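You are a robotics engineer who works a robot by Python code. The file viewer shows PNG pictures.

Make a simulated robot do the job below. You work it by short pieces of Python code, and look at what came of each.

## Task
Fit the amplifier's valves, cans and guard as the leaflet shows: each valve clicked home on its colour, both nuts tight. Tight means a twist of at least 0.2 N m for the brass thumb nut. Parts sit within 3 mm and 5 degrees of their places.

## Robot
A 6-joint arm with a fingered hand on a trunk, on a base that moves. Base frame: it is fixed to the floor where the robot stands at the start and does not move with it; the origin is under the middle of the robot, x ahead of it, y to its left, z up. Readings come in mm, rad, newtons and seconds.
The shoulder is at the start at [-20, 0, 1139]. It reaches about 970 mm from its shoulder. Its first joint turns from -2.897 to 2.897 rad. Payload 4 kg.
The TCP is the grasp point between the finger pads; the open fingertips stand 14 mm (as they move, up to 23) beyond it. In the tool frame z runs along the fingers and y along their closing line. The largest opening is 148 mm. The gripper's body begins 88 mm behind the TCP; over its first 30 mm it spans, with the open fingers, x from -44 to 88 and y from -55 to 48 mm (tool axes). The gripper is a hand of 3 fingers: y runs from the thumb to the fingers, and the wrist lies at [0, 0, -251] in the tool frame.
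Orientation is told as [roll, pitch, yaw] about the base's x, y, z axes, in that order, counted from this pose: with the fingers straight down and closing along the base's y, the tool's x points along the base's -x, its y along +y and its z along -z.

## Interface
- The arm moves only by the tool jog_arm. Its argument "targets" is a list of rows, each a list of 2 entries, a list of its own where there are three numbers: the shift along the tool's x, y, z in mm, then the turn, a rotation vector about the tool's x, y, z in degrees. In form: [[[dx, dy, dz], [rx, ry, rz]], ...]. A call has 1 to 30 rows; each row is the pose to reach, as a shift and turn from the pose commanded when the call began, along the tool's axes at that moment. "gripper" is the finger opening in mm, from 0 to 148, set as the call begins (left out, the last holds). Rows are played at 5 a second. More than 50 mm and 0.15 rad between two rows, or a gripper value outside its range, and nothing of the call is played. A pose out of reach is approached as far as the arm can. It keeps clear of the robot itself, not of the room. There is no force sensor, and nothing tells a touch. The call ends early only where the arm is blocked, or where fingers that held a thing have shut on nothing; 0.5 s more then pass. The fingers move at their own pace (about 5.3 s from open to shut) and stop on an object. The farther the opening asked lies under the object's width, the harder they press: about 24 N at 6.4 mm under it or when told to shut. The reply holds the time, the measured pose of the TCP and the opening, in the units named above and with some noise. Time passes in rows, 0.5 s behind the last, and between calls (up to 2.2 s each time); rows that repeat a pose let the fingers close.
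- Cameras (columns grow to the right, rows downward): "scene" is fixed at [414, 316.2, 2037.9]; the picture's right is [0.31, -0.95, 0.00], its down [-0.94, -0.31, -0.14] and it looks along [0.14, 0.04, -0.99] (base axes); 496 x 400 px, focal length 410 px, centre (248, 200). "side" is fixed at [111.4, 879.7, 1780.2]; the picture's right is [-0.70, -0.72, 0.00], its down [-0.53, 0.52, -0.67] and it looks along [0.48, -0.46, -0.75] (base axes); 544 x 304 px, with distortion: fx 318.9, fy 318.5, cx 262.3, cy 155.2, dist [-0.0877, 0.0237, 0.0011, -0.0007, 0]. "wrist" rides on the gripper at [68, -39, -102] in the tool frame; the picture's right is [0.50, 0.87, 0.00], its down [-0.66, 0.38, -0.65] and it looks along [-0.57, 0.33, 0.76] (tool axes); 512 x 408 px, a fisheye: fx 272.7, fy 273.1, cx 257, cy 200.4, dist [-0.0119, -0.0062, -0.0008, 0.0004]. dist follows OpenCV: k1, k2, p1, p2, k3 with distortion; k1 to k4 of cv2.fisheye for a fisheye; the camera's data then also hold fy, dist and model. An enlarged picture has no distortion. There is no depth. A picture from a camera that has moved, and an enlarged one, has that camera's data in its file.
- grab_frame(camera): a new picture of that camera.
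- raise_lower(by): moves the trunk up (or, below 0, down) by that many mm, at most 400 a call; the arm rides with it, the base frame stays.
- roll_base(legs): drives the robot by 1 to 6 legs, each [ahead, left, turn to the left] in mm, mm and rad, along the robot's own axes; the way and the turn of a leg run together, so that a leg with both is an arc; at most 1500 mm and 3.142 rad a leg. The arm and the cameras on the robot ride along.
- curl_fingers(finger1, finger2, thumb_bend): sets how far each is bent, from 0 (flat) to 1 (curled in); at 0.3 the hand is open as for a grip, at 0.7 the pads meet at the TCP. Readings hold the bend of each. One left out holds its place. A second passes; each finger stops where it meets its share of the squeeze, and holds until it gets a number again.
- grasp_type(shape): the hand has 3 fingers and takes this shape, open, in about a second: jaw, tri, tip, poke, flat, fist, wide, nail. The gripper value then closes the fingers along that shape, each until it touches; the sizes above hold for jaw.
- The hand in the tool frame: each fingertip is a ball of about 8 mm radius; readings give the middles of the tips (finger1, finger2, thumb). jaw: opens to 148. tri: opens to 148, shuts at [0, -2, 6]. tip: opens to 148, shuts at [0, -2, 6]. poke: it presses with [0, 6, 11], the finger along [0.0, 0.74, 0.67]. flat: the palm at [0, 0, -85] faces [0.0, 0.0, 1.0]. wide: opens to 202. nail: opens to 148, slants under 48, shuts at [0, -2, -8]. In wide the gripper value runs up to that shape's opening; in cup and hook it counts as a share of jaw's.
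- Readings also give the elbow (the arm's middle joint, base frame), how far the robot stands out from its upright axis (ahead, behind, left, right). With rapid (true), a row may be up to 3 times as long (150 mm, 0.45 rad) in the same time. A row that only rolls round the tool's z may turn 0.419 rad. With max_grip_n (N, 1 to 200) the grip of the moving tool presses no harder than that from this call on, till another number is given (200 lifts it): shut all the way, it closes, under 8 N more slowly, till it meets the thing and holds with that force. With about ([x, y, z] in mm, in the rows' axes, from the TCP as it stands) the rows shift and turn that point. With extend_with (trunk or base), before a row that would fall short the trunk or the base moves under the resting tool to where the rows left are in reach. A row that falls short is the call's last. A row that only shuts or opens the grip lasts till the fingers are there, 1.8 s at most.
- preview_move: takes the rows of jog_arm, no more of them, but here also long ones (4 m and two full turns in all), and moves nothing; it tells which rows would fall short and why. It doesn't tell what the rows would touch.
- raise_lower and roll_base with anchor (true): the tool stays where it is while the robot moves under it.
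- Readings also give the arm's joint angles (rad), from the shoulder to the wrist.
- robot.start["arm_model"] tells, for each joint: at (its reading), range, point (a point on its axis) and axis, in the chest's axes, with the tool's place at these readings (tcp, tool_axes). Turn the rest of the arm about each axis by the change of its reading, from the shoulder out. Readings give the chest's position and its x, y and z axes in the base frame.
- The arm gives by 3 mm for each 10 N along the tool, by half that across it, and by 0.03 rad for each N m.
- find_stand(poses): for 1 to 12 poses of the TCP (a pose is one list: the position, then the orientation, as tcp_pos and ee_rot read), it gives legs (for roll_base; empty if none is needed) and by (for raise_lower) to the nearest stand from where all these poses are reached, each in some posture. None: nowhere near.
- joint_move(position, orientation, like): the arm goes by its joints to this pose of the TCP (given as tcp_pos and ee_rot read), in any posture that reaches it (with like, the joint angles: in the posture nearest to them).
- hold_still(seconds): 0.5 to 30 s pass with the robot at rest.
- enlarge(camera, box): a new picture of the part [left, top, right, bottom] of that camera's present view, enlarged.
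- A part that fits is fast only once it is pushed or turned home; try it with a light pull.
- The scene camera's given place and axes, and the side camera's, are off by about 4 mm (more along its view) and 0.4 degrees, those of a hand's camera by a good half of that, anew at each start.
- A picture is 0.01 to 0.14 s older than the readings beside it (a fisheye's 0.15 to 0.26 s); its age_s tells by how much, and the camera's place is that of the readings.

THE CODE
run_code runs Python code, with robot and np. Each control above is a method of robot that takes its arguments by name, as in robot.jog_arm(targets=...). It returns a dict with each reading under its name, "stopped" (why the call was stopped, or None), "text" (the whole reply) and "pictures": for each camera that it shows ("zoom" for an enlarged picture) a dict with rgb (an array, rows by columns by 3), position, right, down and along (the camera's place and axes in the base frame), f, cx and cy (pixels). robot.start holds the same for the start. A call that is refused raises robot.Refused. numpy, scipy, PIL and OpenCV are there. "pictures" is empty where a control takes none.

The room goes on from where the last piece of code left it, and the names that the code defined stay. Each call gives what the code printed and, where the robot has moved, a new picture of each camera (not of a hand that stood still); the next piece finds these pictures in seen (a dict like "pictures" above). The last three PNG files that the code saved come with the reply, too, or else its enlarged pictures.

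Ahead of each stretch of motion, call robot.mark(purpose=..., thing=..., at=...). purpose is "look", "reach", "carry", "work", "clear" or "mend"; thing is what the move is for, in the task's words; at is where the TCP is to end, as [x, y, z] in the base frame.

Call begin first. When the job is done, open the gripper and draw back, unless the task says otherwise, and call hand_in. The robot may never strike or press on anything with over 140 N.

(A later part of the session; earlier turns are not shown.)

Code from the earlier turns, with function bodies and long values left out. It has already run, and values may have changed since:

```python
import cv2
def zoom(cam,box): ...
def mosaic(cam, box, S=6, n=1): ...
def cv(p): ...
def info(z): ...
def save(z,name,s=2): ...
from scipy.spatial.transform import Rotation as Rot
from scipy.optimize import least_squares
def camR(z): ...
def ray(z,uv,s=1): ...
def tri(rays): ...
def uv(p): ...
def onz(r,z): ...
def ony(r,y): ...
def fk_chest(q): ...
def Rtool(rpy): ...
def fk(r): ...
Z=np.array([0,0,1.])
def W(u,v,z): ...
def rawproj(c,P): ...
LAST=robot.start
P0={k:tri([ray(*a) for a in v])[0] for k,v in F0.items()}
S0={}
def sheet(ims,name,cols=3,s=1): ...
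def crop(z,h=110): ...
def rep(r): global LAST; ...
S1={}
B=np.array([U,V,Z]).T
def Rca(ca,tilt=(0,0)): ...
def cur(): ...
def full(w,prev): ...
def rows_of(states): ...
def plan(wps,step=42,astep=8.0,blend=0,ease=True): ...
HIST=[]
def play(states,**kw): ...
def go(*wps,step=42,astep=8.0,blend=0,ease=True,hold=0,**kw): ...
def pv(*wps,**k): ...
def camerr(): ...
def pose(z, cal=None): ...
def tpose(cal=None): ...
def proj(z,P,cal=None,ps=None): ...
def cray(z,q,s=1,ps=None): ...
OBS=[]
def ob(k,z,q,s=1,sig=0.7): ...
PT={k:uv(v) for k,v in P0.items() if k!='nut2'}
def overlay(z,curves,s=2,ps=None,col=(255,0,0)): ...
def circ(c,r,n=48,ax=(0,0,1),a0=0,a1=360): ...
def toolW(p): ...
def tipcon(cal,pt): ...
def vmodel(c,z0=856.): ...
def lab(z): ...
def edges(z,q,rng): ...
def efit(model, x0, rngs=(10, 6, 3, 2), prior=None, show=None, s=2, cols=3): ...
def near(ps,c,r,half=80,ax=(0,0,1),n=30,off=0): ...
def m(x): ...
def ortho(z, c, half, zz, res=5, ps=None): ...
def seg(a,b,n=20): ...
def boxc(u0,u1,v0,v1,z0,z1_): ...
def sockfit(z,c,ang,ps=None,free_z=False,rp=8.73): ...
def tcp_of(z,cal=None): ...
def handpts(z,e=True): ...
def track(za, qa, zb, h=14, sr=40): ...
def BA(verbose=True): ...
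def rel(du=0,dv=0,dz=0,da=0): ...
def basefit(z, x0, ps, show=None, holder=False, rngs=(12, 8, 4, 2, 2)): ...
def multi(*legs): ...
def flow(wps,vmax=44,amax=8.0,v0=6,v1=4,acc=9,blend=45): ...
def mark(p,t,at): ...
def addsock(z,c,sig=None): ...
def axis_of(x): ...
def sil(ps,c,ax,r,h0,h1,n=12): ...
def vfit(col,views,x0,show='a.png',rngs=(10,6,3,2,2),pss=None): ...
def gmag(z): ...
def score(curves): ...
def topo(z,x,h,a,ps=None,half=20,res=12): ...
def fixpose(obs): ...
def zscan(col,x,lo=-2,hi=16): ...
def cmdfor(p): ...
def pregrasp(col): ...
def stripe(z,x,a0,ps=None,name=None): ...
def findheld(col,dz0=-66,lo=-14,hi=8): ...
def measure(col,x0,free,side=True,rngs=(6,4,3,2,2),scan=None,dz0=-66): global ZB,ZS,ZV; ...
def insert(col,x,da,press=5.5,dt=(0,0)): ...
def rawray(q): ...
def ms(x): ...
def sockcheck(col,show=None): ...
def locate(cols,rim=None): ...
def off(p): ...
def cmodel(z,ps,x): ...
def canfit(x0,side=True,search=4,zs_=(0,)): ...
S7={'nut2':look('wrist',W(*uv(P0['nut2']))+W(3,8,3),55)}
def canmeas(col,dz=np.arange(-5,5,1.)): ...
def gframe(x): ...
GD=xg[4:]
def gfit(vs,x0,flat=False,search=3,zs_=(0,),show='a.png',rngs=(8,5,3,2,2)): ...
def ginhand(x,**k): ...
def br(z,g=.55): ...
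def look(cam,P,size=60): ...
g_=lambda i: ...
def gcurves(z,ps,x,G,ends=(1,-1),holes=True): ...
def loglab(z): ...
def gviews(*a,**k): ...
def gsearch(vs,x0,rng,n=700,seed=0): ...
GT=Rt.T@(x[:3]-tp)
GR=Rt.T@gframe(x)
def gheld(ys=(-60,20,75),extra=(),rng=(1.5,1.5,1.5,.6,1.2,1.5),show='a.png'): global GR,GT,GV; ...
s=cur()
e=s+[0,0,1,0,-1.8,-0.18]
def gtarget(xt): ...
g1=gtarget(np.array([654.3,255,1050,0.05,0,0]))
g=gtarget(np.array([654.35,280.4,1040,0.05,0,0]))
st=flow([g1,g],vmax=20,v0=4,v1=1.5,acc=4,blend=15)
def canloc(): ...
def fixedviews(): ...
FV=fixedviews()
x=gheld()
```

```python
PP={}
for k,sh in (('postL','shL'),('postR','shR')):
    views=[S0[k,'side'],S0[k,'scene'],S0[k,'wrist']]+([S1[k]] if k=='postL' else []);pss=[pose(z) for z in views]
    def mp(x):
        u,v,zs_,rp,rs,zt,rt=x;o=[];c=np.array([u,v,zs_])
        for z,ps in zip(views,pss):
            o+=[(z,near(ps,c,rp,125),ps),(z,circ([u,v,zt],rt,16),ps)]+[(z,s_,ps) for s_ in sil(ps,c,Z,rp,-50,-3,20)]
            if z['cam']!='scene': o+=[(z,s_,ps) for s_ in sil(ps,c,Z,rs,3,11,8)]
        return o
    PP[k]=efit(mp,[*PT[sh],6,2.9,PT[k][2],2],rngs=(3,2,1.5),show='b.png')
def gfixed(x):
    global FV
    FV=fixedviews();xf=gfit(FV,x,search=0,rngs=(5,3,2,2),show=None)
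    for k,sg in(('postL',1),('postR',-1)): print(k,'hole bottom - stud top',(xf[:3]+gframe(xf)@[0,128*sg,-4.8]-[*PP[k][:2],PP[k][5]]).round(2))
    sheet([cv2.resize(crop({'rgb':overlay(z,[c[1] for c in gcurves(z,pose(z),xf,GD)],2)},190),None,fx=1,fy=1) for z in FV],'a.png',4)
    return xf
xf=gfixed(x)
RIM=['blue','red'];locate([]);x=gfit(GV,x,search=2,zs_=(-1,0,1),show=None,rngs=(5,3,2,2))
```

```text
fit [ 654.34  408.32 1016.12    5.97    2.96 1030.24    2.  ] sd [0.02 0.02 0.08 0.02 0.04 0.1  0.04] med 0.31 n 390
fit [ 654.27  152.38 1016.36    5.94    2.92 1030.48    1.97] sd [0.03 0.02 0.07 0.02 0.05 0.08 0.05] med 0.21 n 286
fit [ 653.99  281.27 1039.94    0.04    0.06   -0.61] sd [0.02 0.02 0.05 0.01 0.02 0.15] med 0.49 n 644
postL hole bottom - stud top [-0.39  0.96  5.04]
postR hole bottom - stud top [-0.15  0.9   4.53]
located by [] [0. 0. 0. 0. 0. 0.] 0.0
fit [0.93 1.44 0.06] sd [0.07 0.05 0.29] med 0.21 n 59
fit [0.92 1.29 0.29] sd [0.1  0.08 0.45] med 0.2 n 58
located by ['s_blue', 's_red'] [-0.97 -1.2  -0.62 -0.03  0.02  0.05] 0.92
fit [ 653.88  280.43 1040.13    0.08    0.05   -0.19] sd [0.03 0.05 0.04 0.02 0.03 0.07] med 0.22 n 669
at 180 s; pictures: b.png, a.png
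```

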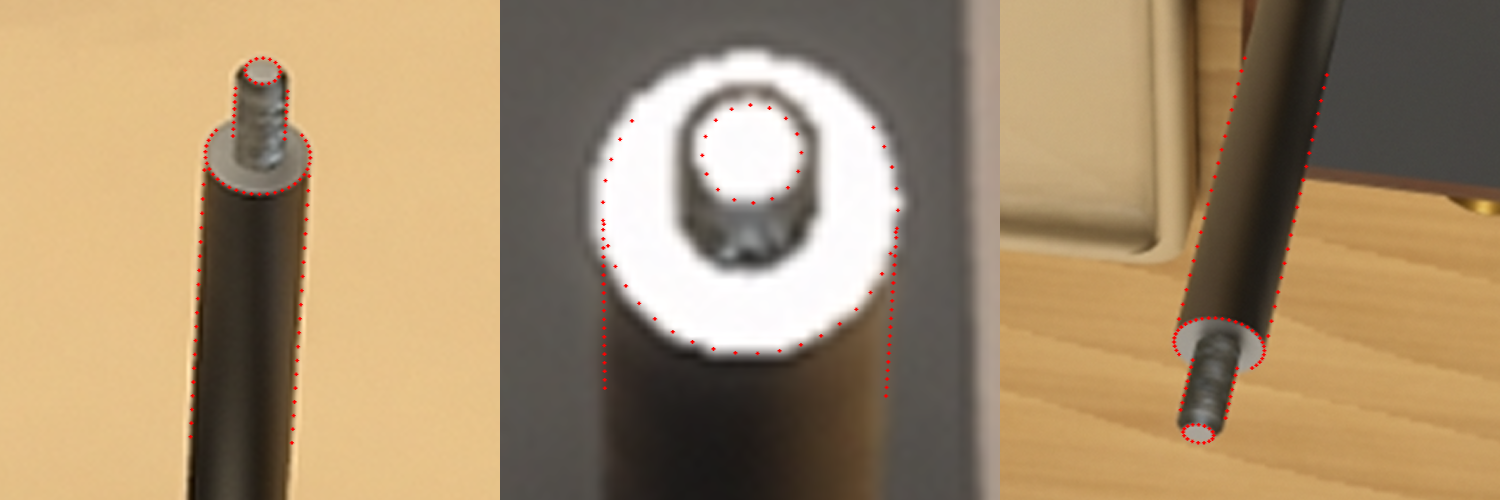

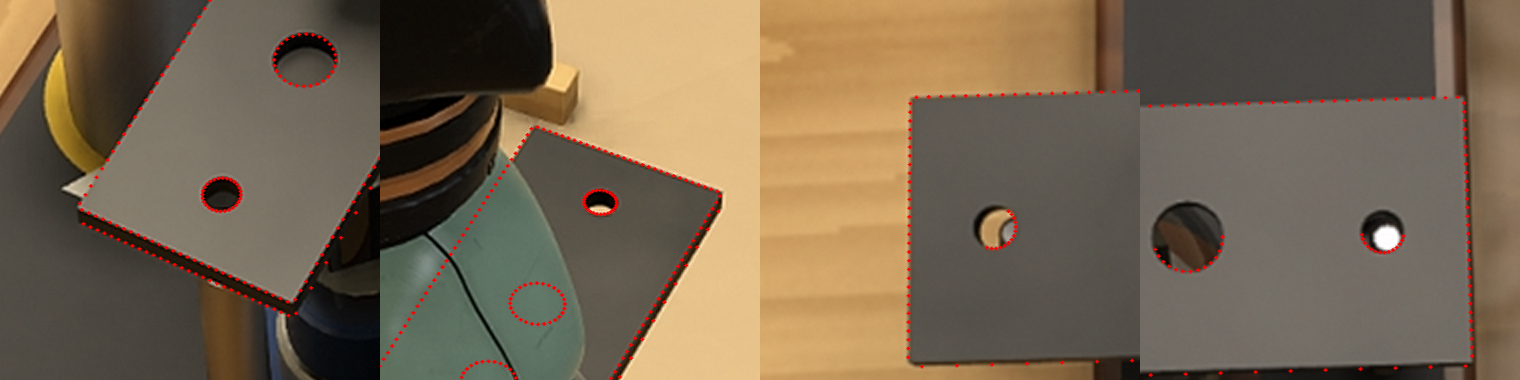

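```python
print(cur(), x)
```

```text
[ 654.893  296.144 1032.093   28.68     4.265   -0.274] [ 653.881  280.428 1040.13     0.079    0.054   -0.195]
at 180 s; pictures: none, as the robot has not moved
```

```python
x=gheld(show='b.png')
for k,sg in(('postL',1),('postR',-1)): print(k,'wrist',(x[:3]+gframe(x)@[0,128*sg,-4.8]-[*PP[k][:2],PP[k][5]]).round(2))
xf=gfixed(x);print(x,xf)
```

```text
search [ 653.79  280.34 1039.89    0.08    0.11   -0.21] 2424
fit [ 653.87  280.41 1040.13    0.07    0.07   -0.19] sd [0.03 0.05 0.04 0.02 0.03 0.07] med 0.27 n 666
turned in hand [ 0.02  0.   -0.01]
in tool [ 0.192 15.521 -7.768] tcp-cmd [-0.893  0.359  1.536] [array([28. ,  6.9,  2.6]), array([-29. ,   6.4,   2.1]), array([ 0.3, 36.5,  6.6])]
postL wrist [-0.61  0.09  5.23]
postR wrist [-0.23  0.03  4.7 ]
fit [ 653.98  281.27 1039.94    0.04    0.06   -0.59] sd [0.02 0.02 0.05 0.01 0.02 0.14] med 0.5 n 647
postL hole bottom - stud top [-0.39  0.96  5.03]
postR hole bottom - stud top [-0.15  0.89  4.53]
[ 653.871  280.408 1040.126    0.068    0.068   -0.193] [ 653.985  281.271 1039.945    0.036    0.06    -0.59 ]
at 180 s; pictures: b.png, a.png
```

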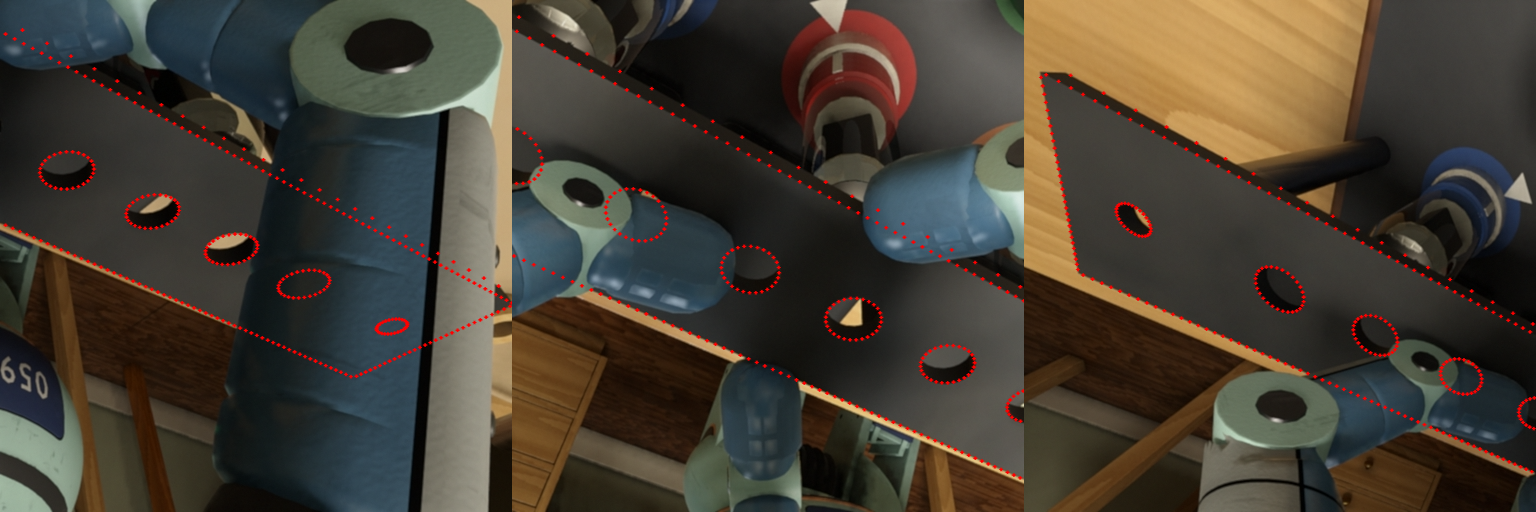

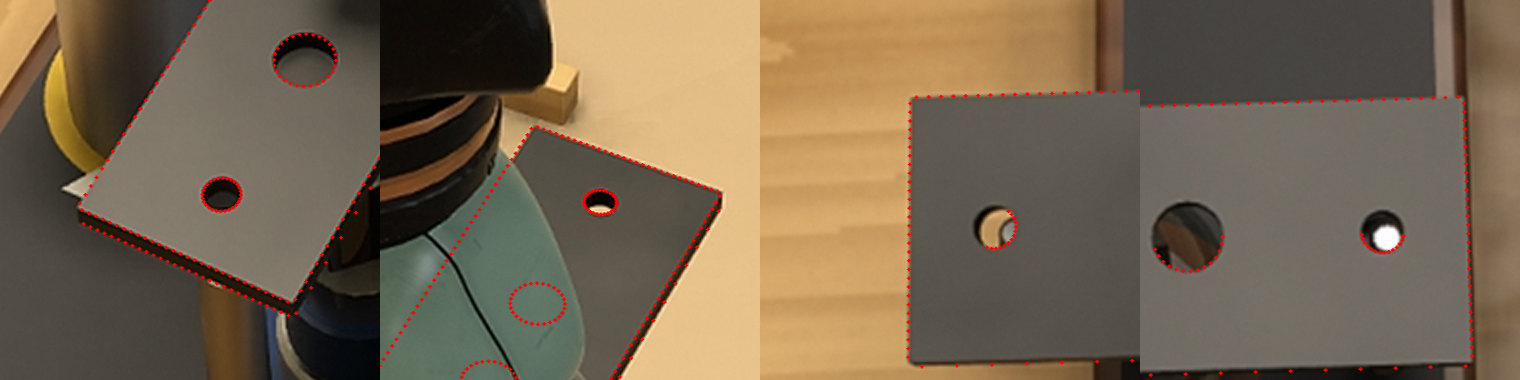

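```python
s=cur();mark('carry','guard',(s[0]+.35,s[1]-.6,s[2]-19))
st=[s+[.35,-.6,-1.5,0,0,0],s+[.35,-.6,-3.5,0,0,0],s+[.35,-.6,-5.5,0,0,0],s+[.35,-.6,-7.5,0,0,0],s+[.35,-.6,-8.5,0,0,0]]
play(st)
x=gheld(show='b.png');xf=gfixed(x);print(x,xf)
```

```text
t 181.1 stop None tcp uv [ 654.736  295.805 1022.8  ] rot [  -4.183    0.115 -161.402] w 38.2 fk uv [ 654.136  296.292 1023.485] q [-0.545, 0.485, 0.0, 1.557, -0.002, 0.956, 2.135]
   cmd [ 655.243  295.544 1023.593   28.68     4.265   -0.274] err [-0.507  0.261 -0.793] tips [[28.1, 7.9, -9.7], [-28.9, 9.5, -9.4], [-0.2, -21.4, -11.5]]
search [ 655.94  280.1  1029.88   -0.04   -0.39   -0.01] 2395
fit [ 655.93  279.91 1029.83   -0.     -0.37   -0.16] sd [0.03 0.05 0.04 0.03 0.03 0.07] med 0.21 n 659
turned in hand [-0.    0.01  0.  ]
in tool [ 0.192 15.491 -7.767] tcp-cmd [ 0.834  0.38  -0.382] [array([28. ,  6.9,  2.6]), array([-29. ,   6.4,   2.1]), array([ 0.3, 36.5,  6.6])]
fit [ 654.87  280.27 1031.68    0.01   -0.36   -0.48] sd [0.02 0.03 0.05 0.01 0.02 0.15] med 0.49 n 670
postL hole bottom - stud top [ 0.54 -0.08 -4.17]
postR hole bottom - stud top [ 0.67 -0.14 -2.8 ]
[ 655.932  279.908 1029.833   -0.002   -0.37    -0.155] [ 654.871  280.272 1031.678    0.015   -0.358   -0.481]
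at 181 s; pictures: scene, wrist, side, b.png, a.png
```

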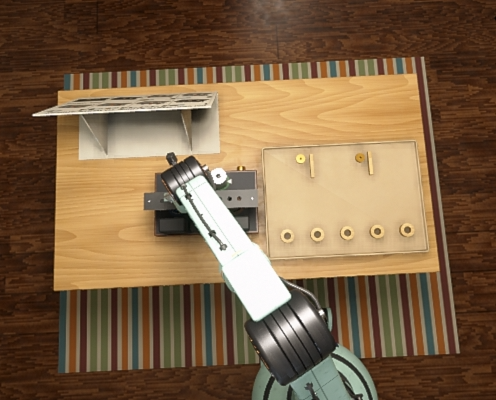

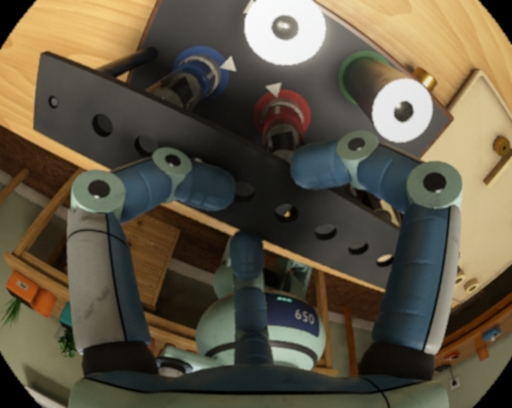

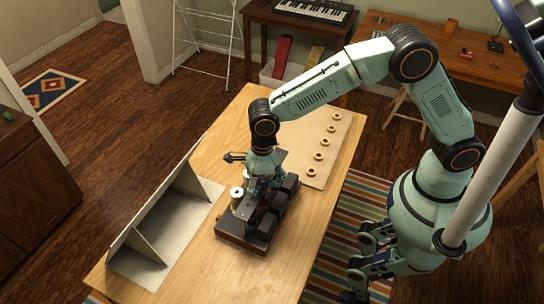

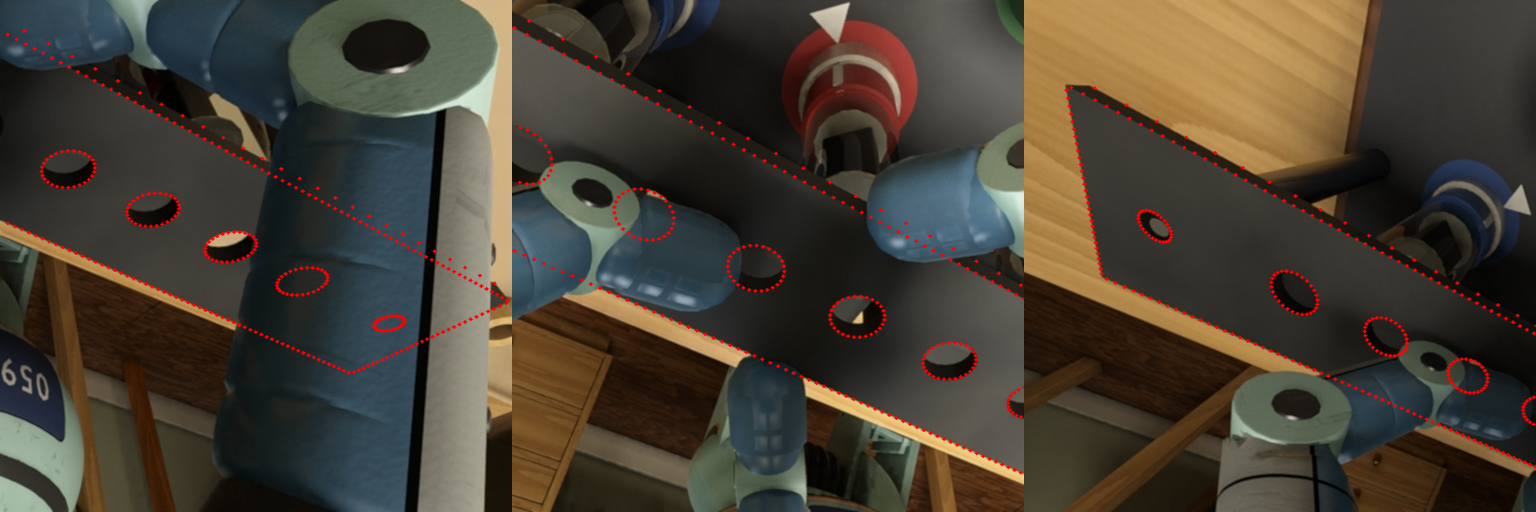

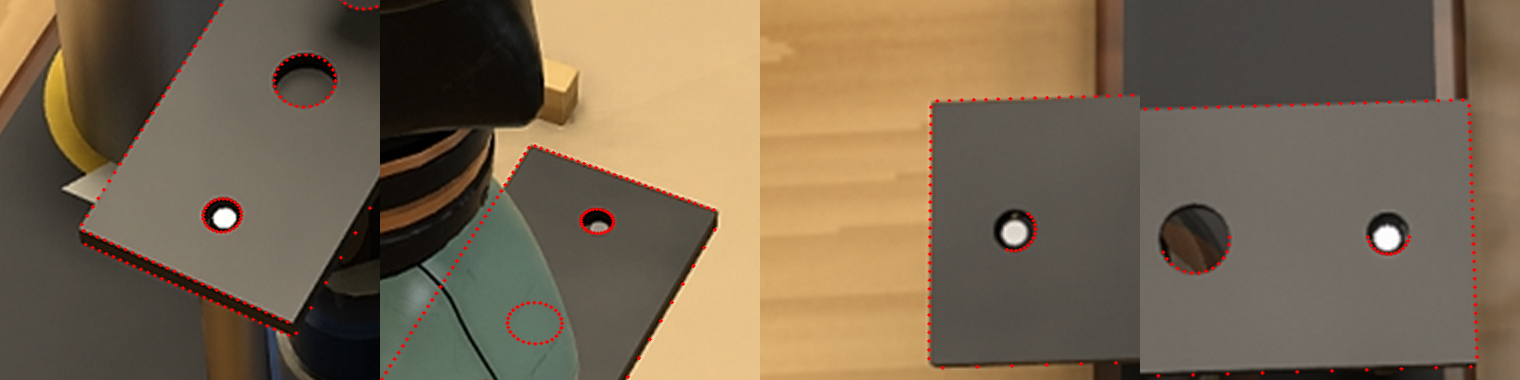

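```python
s=cur()
st=[s+[-.3,0,-d,0,0,0] for d in (2,5,8,10.5,12,12.5)]
play(st)
x=gheld(show='b.png');xf=gfixed(x);print(x,xf)
```

```text
t 182.5 stop None tcp uv [ 654.406  295.18  1013.7  ] rot [  -4.183    0.286 -161.345] w 38.2 fk uv [ 652.397  295.941 1012.867] q [-0.545, 0.496, 0.0, 1.573, -0.002, 0.93, 2.135]
   cmd [ 654.943  295.544 1011.093   28.68     4.265   -0.274] err [-0.537 -0.364  2.607] tips [[28.1, 7.9, -9.7], [-28.9, 9.5, -9.4], [0.0, -20.0, -12.2]]
search [ 654.14  279.73 1020.2    -0.15    0.1    -0.13] 2400
fit [ 654.31  279.85 1020.48   -0.     -0.06   -0.13] sd [0.03 0.05 0.04 0.03 0.04 0.07] med 0.23 n 663
turned in hand [ 0.31  0.04 -0.05]
in tool [ 0.22  15.461 -7.833] tcp-cmd [-0.524  0.298  2.702] [array([28. ,  6.9,  2.5]), array([-29. ,   6.4,   1.9]), array([ 0.4, 35. ,  7. ])]
fit [ 653.6   279.88 1021.22   -0.01   -0.03   -0.5 ] sd [0.02 0.02 0.05 0.01 0.02 0.14] med 0.5 n 685
postL hole bottom - stud top [ -0.69  -0.44 -13.89]
postR hole bottom - stud top [ -0.64  -0.5  -13.99]
[ 654.313  279.851 1020.484   -0.003   -0.056   -0.13 ] [ 653.6    279.883 1021.223   -0.006   -0.031   -0.495]
at 183 s; pictures: scene, wrist, side, b.png, a.png
```

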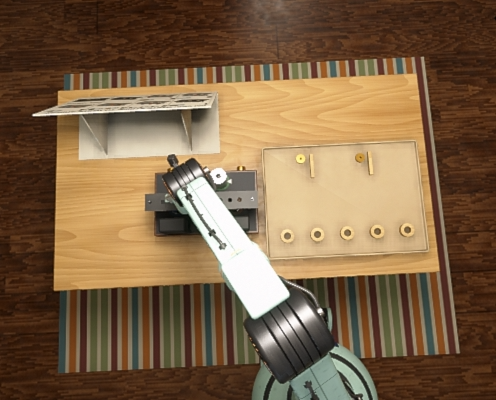

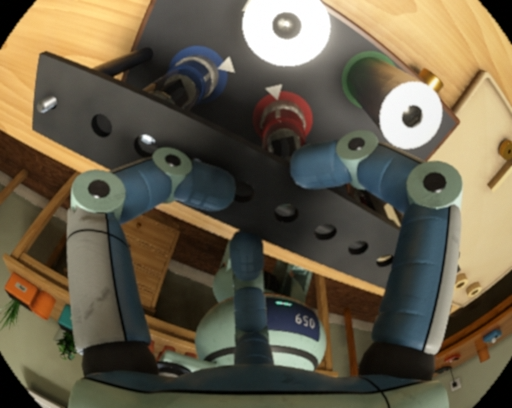

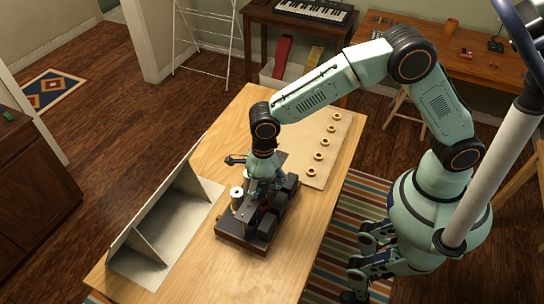

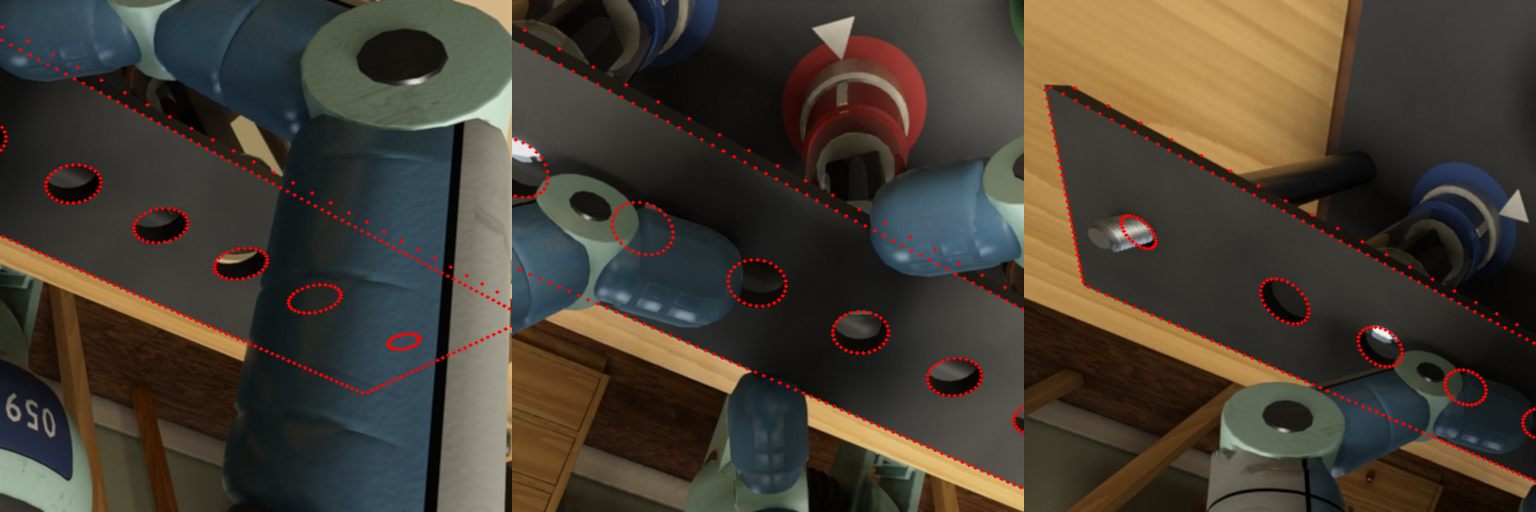

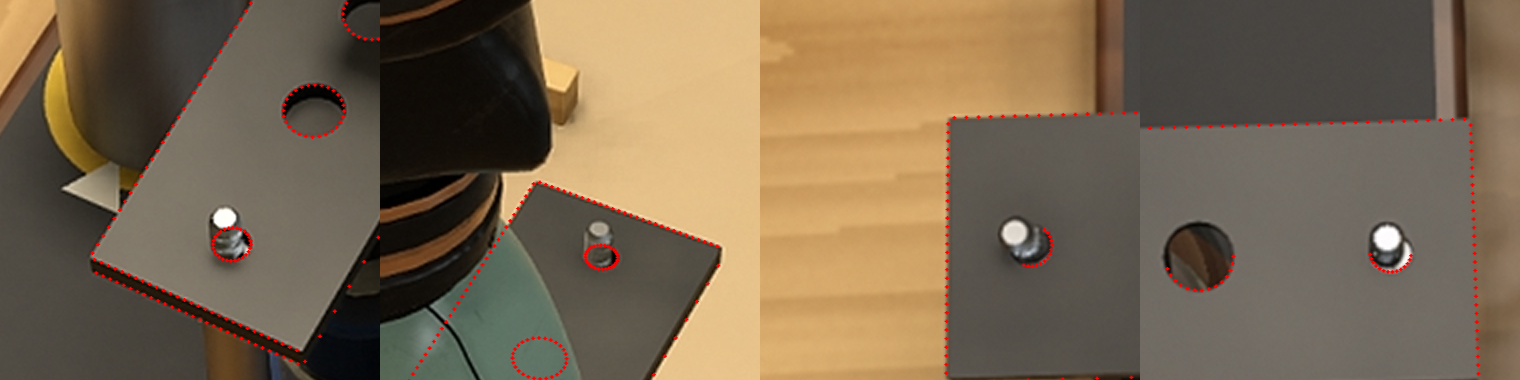

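```python
N0={'nut1':np.array([791.5,6.5,873]),'nut2':np.array([790,-161,873.])}
NV={(k,c):look(c,W(*N0[k]),70) for k in N0 for c in('scene','side')}
sheet([NV[k] for k in NV],'a.png',2,1.5)
print(PT['nut1'],P0['nut2'],list(PT))
```

```text
[791.684   6.74  874.598] [798.305  94.533 868.   ] ['s_yellow', 's_green', 's_blue', 's_red', 's_brown', 'postR', 'postL', 'shR', 'shL', 'gc1', 'gc2', 'gc3', 'gc4', 'can2', 'can1', 'v_red', 'v_green', 'v_brown', 'v_yellow', 'v_blue', 'nut1']
at 183 s; pictures: a.png
```

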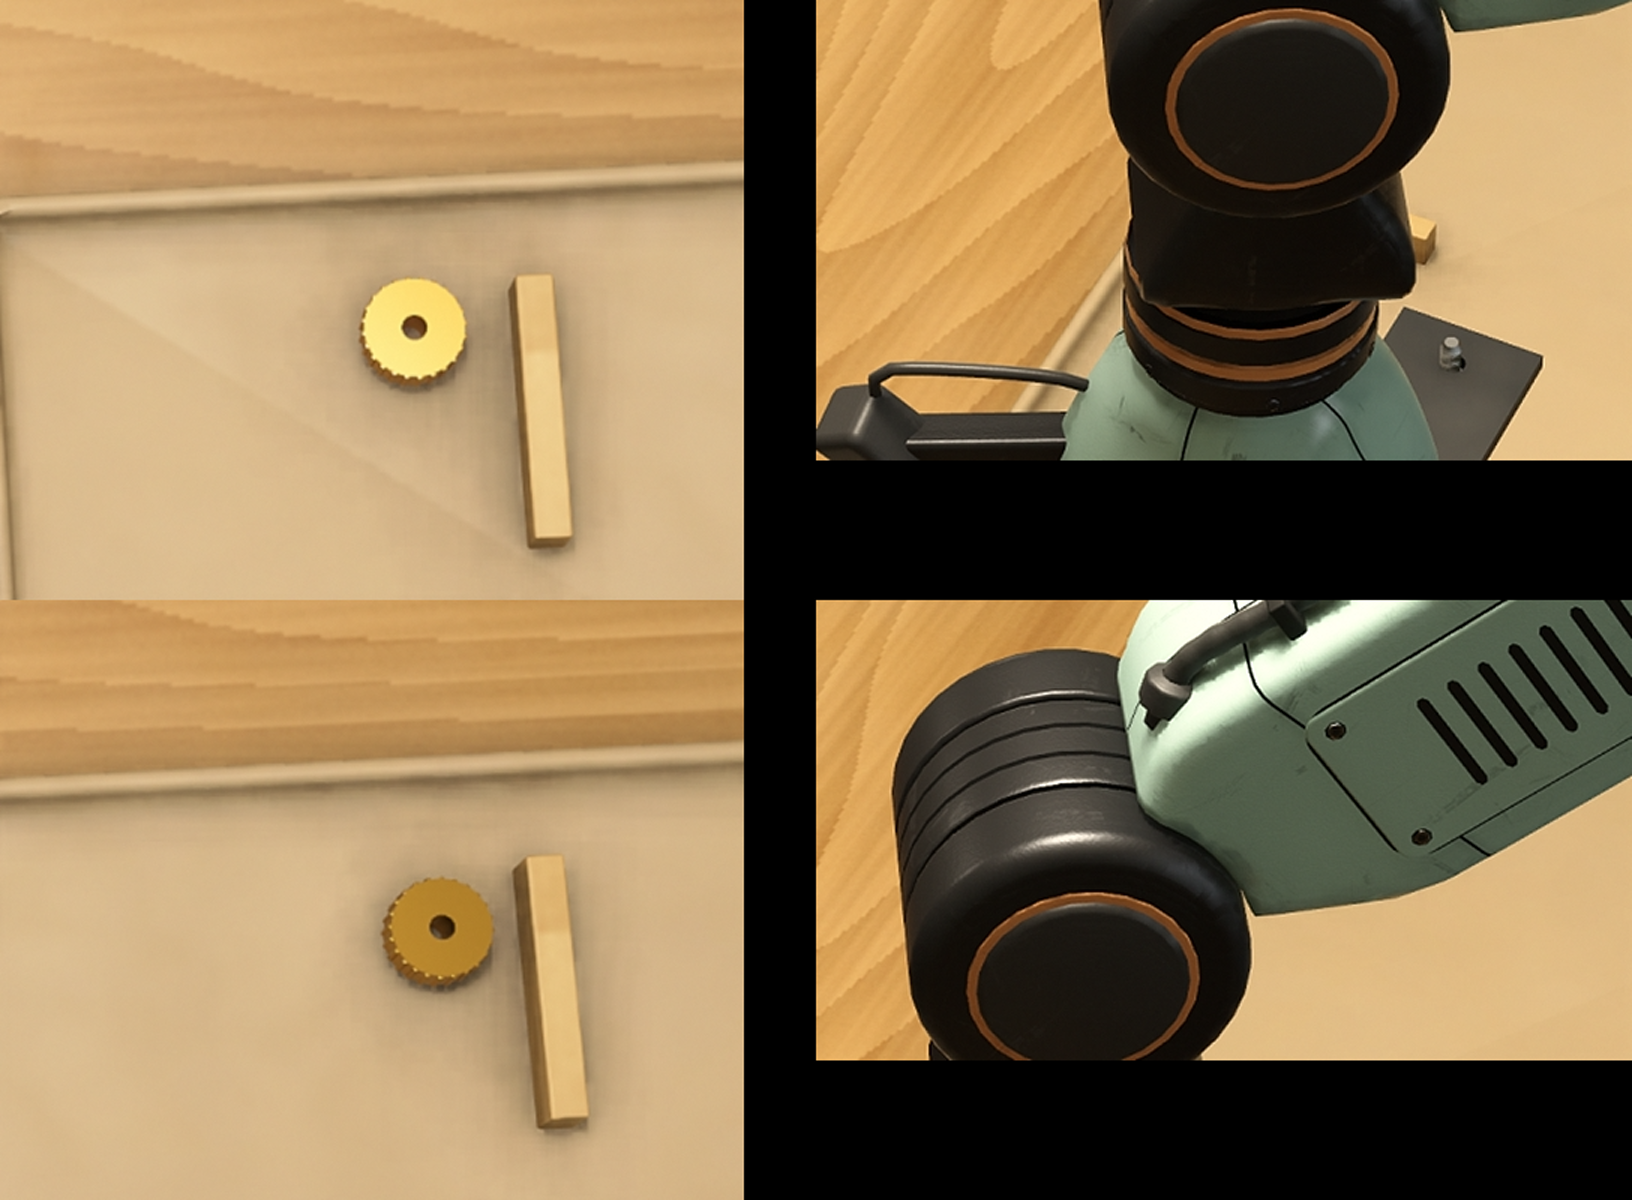

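```python
print(type(S7), list(S7) if isinstance(S7,dict) else len(S7))
print([k for k in S0])
vs=[S0[k,c] for k in N0 for c in ('scene','side')]
for k in N0:
    for c in ('scene','side'): print(k,c,proj(S0[k,c],N0[k]))
sheet([crop(z,110) for z in vs],'a.png',4,2)
L=list(S7.values()) if isinstance(S7,dict) else S7
sheet(L,'b.png',3,1)
```

```text
<class 'dict'> ['nut2', 'ps', 'nut1', 'nut2b']
[('s_yellow', 'scene'), ('s_yellow', 'side'), ('s_yellow', 'wrist'), ('s_green', 'scene'), ('s_green', 'side'), ('s_green', 'wrist'), ('s_blue', 'scene'), ('s_blue', 'side'), ('s_blue', 'wrist'), ('s_red', 'scene'), ('s_red', 'side'), ('s_red', 'wrist'), ('s_brown', 'scene'), ('s_brown', 'side'), ('s_brown', 'wrist'), ('postR', 'scene'), ('postR', 'side'), ('postR', 'wrist'), ('postL', 'scene'), ('postL', 'side'), ('postL', 'wrist'), ('gc1', 'scene'), ('gc1', 'side'), ('gc1', 'wrist'), ('gc2', 'scene'), ('gc2', 'side'), ('gc2', 'wrist'), ('gc3', 'scene'), ('gc3', 'side'), ('gc3', 'wrist'), ('gc4', 'scene'), ('gc4', 'side'), ('gc4', 'wrist'), ('can2', 'scene'), ('can2', 'side'), ('can2', 'wrist'), ('can1', 'scene'), ('can1', 'side'), ('can1', 'wrist'), ('v_red', 'scene'), ('v_red', 'side'), ('v_red', 'wrist'), ('v_green', 'scene'), ('v_green', 'side'), ('v_green', 'wrist'), ('v_brown', 'scene'), ('v_brown', 'side'), ('v_brown', 'wrist'), ('v_yellow', 'scene'), ('v_yellow', 'side'), ('v_yellow', 'wrist'), ('v_blue', 'scene'), ('v_blue', 'side'), ('v_blue', 'wrist'), ('nut1', 'scene'), ('nut1', 'side'), ('nut1', 'wrist'), ('nut2', 'scene'), ('nut2', 'side'), ('nut2', 'wrist')]
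nut1 scene [[248.053 201.383]]
nut1 side [[268.007 164.649]]
nut2 scene [[232.152 201.616]]
nut2 side [[262.887 173.045]]
Traceback (most recent call last):
  File "code104", line 8, in <module>
    sheet(L,'b.png',3,1)
    ~~~~~^^^^^^^^^^^^^^^
  File "code11", line 33, in sheet
    h=max(i.shape[0] for i in ims);w=max(i.shape[1] for i in ims);rows=-(-len(ims)//cols)
  File "code11", line 33, in <genexpr>
    h=max(i.shape[0] for i in ims);w=max(i.shape[1] for i in ims);rows=-(-len(ims)//cols)
          ^^^^^^^
AttributeError: 'tuple' object has no attribute 'shape'
at 183 s; pictures: a.png
```

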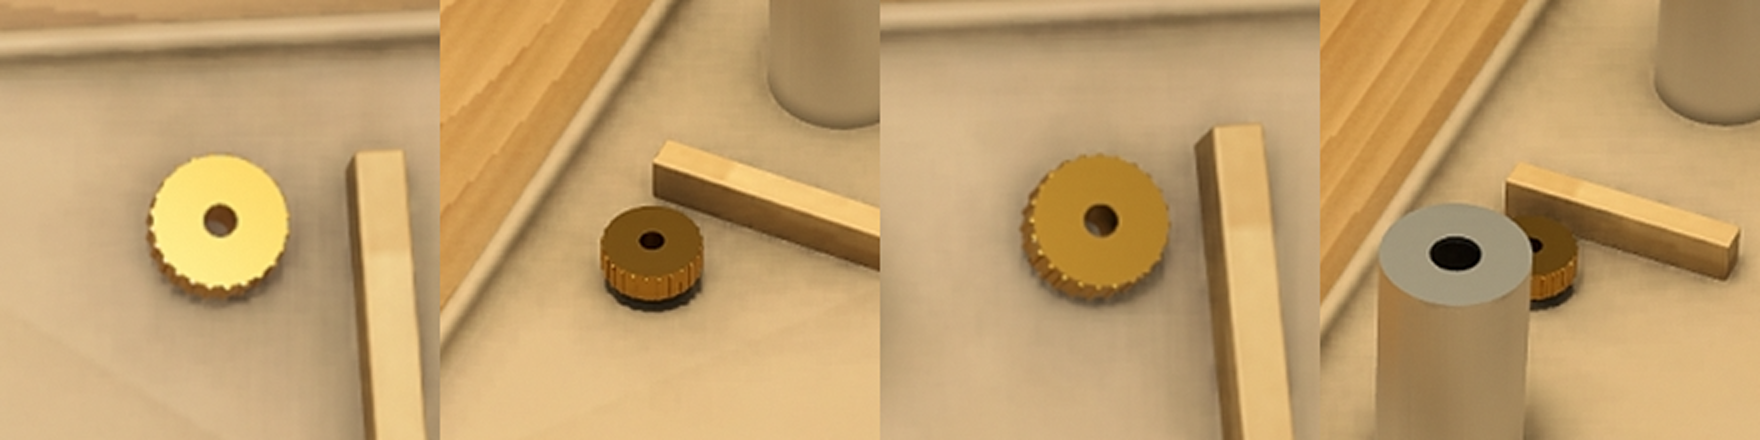

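```python
def cc(z,q): H_,W_=z['rgb'].shape[:2];return [W_//2-110+(q[0]+.5)/2-.5,H_//2-110+(q[1]+.5)/2-.5]
p1,e=tri([cray(S0['nut1','scene'],cc(S0['nut1','scene'],(220,220))),cray(S0['nut1','side'],cc(S0['nut1','side'],(212,240)))]);print(p1,e)
p2,e=tri([cray(S0['nut2','scene'],cc(S0['nut2','scene'],(221,220))),cray(S0['nut2','side'],cc(S0['nut2','side'],(212,245)))]);print(p2,e)
NUT={}
for k,p,vs in(('nut1',p1,[S0['nut1','scene'],S0['nut1','side'],NV['nut1','scene']]),('nut2',p2,[S0['nut2','scene'],NV['nut2','scene']])):
    mm=lambda x:[(z,circ(x[:3],r,40),pose(z)) for z in vs for r in x[3:5]]
    NUT[k]=efit(mm,[*p,3,12.5],rngs=(4,3,2),prior=None if k=='nut1' else (lambda x:(x[2:3]-NUT['nut1'][2])/.01),show='a.png' if k=='nut1' else 'c.png')
sheet([S7[k] for k in('nut1','nut2','nut2b')],'b.png',3,1)
```

```text
[791.614   6.793 874.712] [0.1, 0.1]
[ 789.952 -166.961  874.335] [0.3, 0.3]
fit [791.65   6.9  874.64   3.2   13.1 ] sd [0.04 0.04 0.1  0.02 0.03] med 0.05 n 239
fit [ 790.11 -166.67  874.64    3.21   13.13] sd [0.03 0.03 0.01 0.02 0.04] med 0.04 n 159
at 183 s; pictures: a.png, c.png, b.png
```

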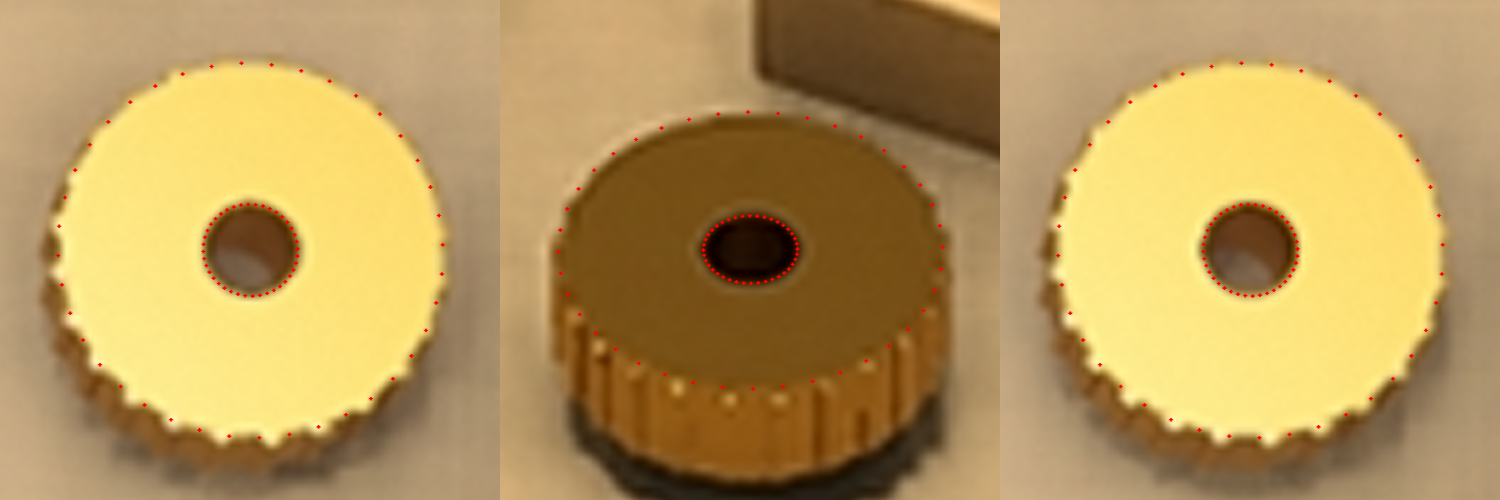

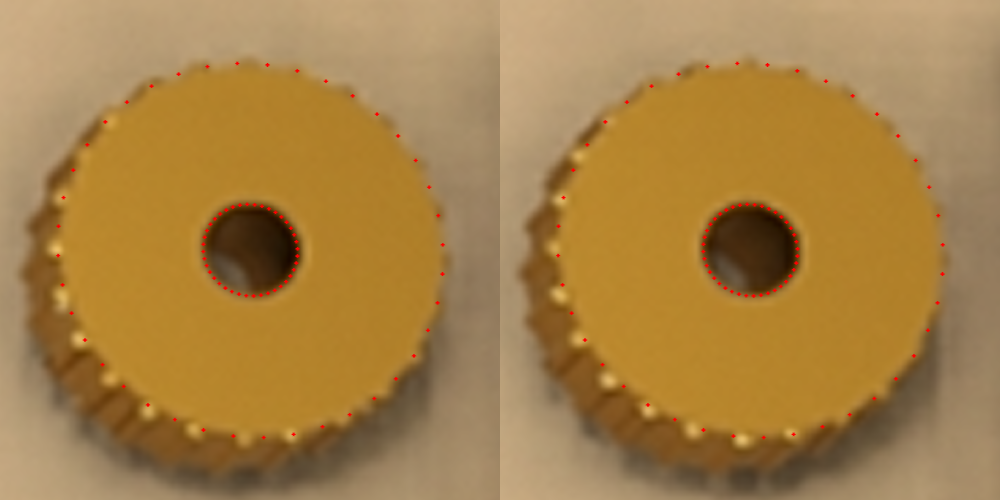

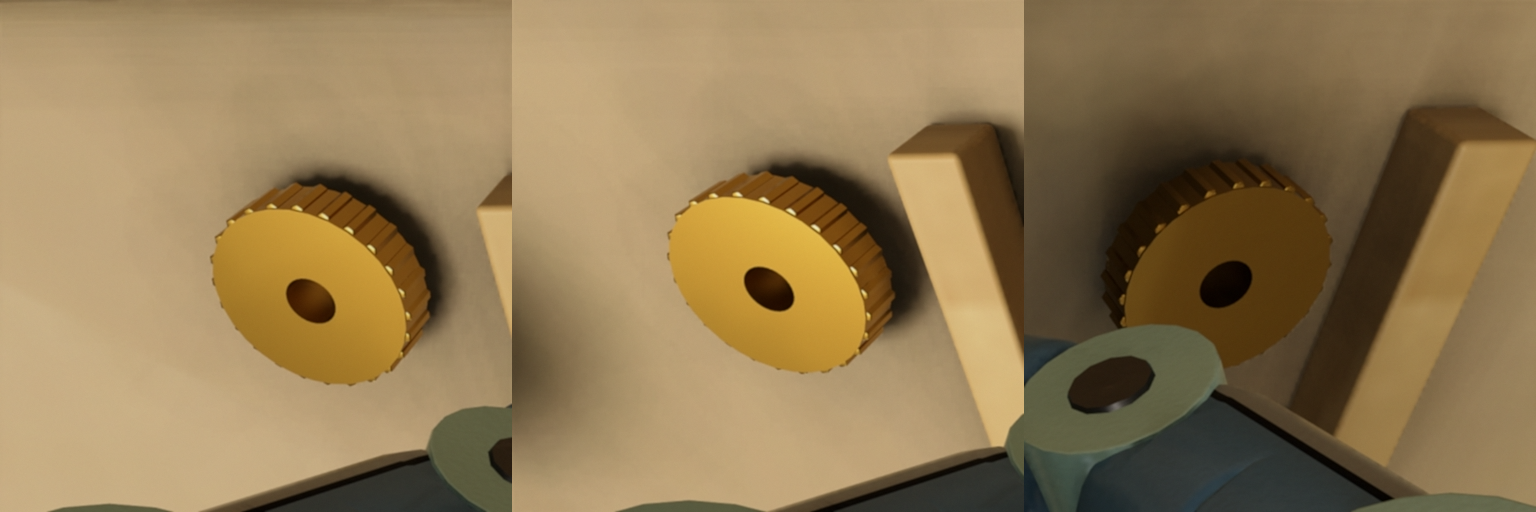

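```python
def hit(z,q,zz,s=1):
    o,d=cray(z,q,s);return o+d*(zz-o[2])/d[2]
for k,qs in(('nut1',[(515,276),(552,275),(534,538),(571,537),(420,186)]),('nut2',[(525,257),(563,255),(548,519),(587,517),(440,172)])):
    print(k,[ (hit(NV[k,'scene'],q,874.3,1.5)-NUT[k][:3]).round(1) for q in qs])
print(LAST['text'])
print([ (h[0],h[2]['width'],h[2]['fingertips']) for h in HIST[:30]])
```

```text
nut1 [array([ 12.9, -26.7,  -0.3]), array([ 12.9, -36.3,  -0.3]), array([-56.3, -28.1,  -0.3]), array([-56.3, -37.6,  -0.3]), array([37.7, -3.3, -0.3])]
nut2 [array([ 18.1, -22.9,  -0.3]), array([ 18.3, -32.8,  -0.3]), array([-51.4, -23.9,  -0.3]), array([-51.1, -33.9,  -0.3]), array([41.4, -2.5, -0.3])]
time: 182.5
tcp_pos: [516.6, 498.5, 1013.7]
ee_rot: [-0.073, 0.005, -2.816]
width: 38.2
shape: nail
bend: [0.64, 0.63, 0.56]
fingertips: [[28.1, 7.9, -9.7], [-28.9, 9.5, -9.4], [0.0, -20.0, -12.2]]
joint angles: [-0.545, 0.496, 0.0, 1.573, -0.002, 0.93, 2.135]
elbow: [337.2, 240.1, 1426.0]
joints allow a turn about the tool's z of: [0.873, -5.061]
trunk travel left (down, up): [-287.0, 30.0]
robot x, y, heading: [191.2, 70.2, 0.343]
stands out: [550.0, 268.0, 364.0, 260.0]
chest position: [139.9, 49.4, 1141.8]
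chest axes: [[0.9337, 0.3383, -0.1175], [-0.3407, 0.9402, 0.0001], [0.1105, 0.0399, 0.9931]]
[(7.1, 68.6, [[37.2, 21.2, 5.5], [-37.3, 21.4, 6.4], [0.5, -43.2, 5.9]]), (8.5, 41.8, [[25.4, 14.3, 5.7], [-24.7, 14.1, 6.2], [0.4, -29.1, 6.5]]), (9.6, 42.2, [[25.4, 14.3, 5.7], [-24.7, 14.1, 6.2], [0.4, -29.1, 6.5]]), (11.4, 24.0, [[17.9, 10.2, 6.5], [-15.7, 9.1, 5.2], [-0.3, -18.4, 5.9]]), (16.5, 23.9, [[17.2, 9.7, 6.9], [-17.5, 8.7, 4.6], [-0.3, -18.4, 5.9]]), (17.5, 23.9, [[17.2, 9.7, 6.9], [-17.5, 8.7, 4.6], [-0.3, -18.4, 5.9]]), (19.1, 24.3, [[16.1, 10.9, 4.4], [-17.5, 8.7, 4.6], [-0.4, -17.5, 5.6]]), (19.8, 24.8, [[16.1, 10.9, 4.4], [-16.3, 8.3, 5.4], [-0.4, -17.5, 5.6]]), (20.7, 24.4, [[16.1, 10.9, 4.4], [-17.3, 9.7, 5.0], [-0.4, -17.5, 5.6]]), (21.6, 44.9, [[25.4, 14.2, 5.7], [-25.6, 13.8, 6.3], [-0.1, -30.9, 5.9]]), (25.3, 47.4, [[26.7, 14.5, 5.9], [-27.4, 15.1, 6.6], [0.0, -31.3, 5.8]]), (26.8, 26.5, [[16.9, 10.5, 5.0], [-17.9, 9.4, 5.9], [-0.1, -19.9, 5.5]]), (30.5, 26.3, [[16.9, 10.5, 5.0], [-17.3, 9.4, 4.7], [0.3, -19.3, 5.0]]), (33.0, 26.5, [[16.9, 10.5, 5.0], [-16.3, 11.5, 5.3], [0.3, -19.3, 5.0]]), (33.8, 26.5, [[16.9, 10.5, 5.0], [-17.1, 9.8, 5.2], [0.3, -19.3, 5.0]]), (34.7, 49.2, [[28.2, 16.1, 5.6], [-27.7, 16.5, 5.8], [0.0, -31.0, 5.3]]), (38.7, 58.0, [[32.1, 19.7, 6.0], [-31.9, 17.6, 5.9], [-0.1, -37.0, 6.1]]), (40.2, 36.3, [[22.4, 13.1, 4.8], [-22.4, 13.5, 5.3], [0.4, -22.6, 4.7]]), (44.2, 35.8, [[20.7, 13.2, 5.8], [-22.4, 13.5, 5.3], [0.4, -22.6, 4.7]]), (45.0, 35.8, [[20.7, 13.2, 5.8], [-22.4, 13.5, 5.3], [0.4, -22.6, 4.7]]), (46.9, 36.2, [[21.9, 12.3, 4.7], [-22.4, 13.5, 5.3], [0.4, -22.6, 4.7]]), (47.9, 35.9, [[20.4, 12.9, 4.9], [-22.4, 13.5, 5.3], [0.4, -22.6, 4.7]]), (48.7, 51.7, [[28.1, 15.8, 5.5], [-28.7, 16.9, 5.8], [0.2, -31.8, 4.8]]), (52.6, 56.7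, [[32.1, 17.4, 5.4], [-30.7, 18.3, 5.6], [-0.1, -36.5, 4.4]]), (54.3, 22.7, [[17.0, 9.4, 6.2], [-16.2, 9.8, 7.2], [-0.2, -19.0, 5.7]]), (59.2, 23.4, [[17.0, 9.4, 6.2], [-16.2, 9.8, 7.2], [-0.2, -19.0, 5.7]]), (61.4, 25.2, [[15.8, 9.6, 5.0], [-17.3, 9.2, 4.5], [0.5, -19.0, 5.5]]), (62.2, 25.2, [[15.8, 9.6, 5.0], [-17.3, 9.2, 4.5], [0.5, -19.0, 5.5]]), (63.1, 44.1, [[24.6, 15.3, 6.0], [-25.5, 15.1, 5.9], [0.6, -29.9, 6.0]]), (67.1, 47.2, [[27.2, 14.5, 5.9], [-27.1, 16.3, 6.5], [0.1, -30.4, 4.7]])]
at 183 s; pictures: none, as the robot has not moved
```

```python
zs=look('wrist',W(*PP['postL'][:2],1026),20);z2=look('side',W(*PP['postL'][:2],1026),20)
sheet([cv2.resize(crop(zs,110),None,fx=3,fy=3,interpolation=cv2.INTER_CUBIC),cv2.resize(crop(z2,55),None,fx=6,fy=6,interpolation=cv2.INTER_CUBIC)],'a.png',2,1)
print(proj(zs,[[*PP['postL'][:2],h] for h in (1021.1,1024,1027,1030.3)]),zs['rgb'].shape)
print(PP)
```

```text
[[380.289 319.824]
 [357.544 326.163]
 [332.823 333.053]
 [304.113 341.054]] (512, 512, 3)
{'postL': array([ 654.343,  408.319, 1016.119,    5.965,    2.956, 1030.245,    2.004]), 'postR': array([ 654.268,  152.384, 1016.363,    5.944,    2.92 , 1030.478,    1.971])}
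at 183 s; pictures: a.png
```

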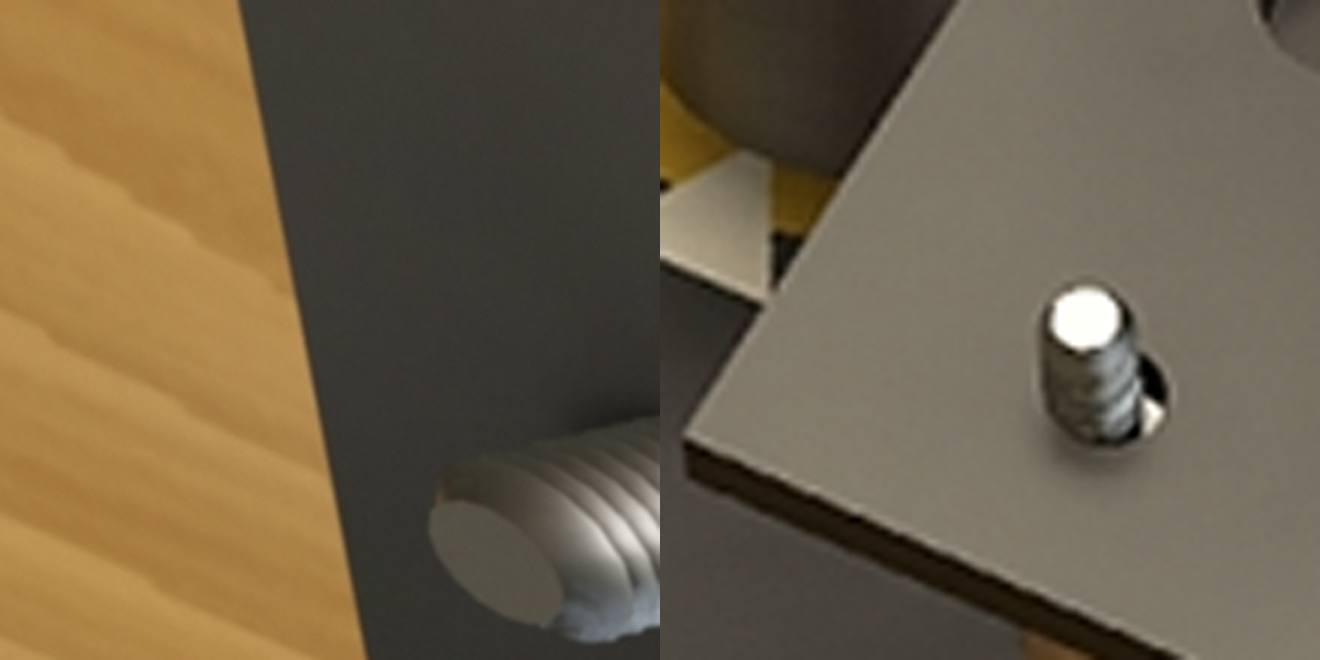

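```python
s=cur();mark('clear','guard',(662,280,1068))
st=[s+[0,0,1.5,0,0,0],s+[0,0,2,0,0,0],s+[0,0,2,0,0,0],s+[0,0,2.5,0,0,0],s+[0,0,3,0,0,0]]
r=play([s],gripper=52)
```

```text
t 183.8 stop None tcp uv [ 654.236  293.222 1014.4  ] rot [  -4.756    0.286 -161.345] w 52.1 fk uv [ 653.432  294.369 1015.657] q [-0.541, 0.49, 0.0, 1.578, 0.007, 0.925, 2.124]
   cmd [ 654.943  295.544 1011.093   28.68     4.265   -0.274] err [-0.707 -2.321  3.307] tips [[30.5, 16.7, -4.8], [-30.1, 16.7, -4.3], [0.3, -35.0, -5.7]]
at 184 s; pictures: scene, wrist, side
```

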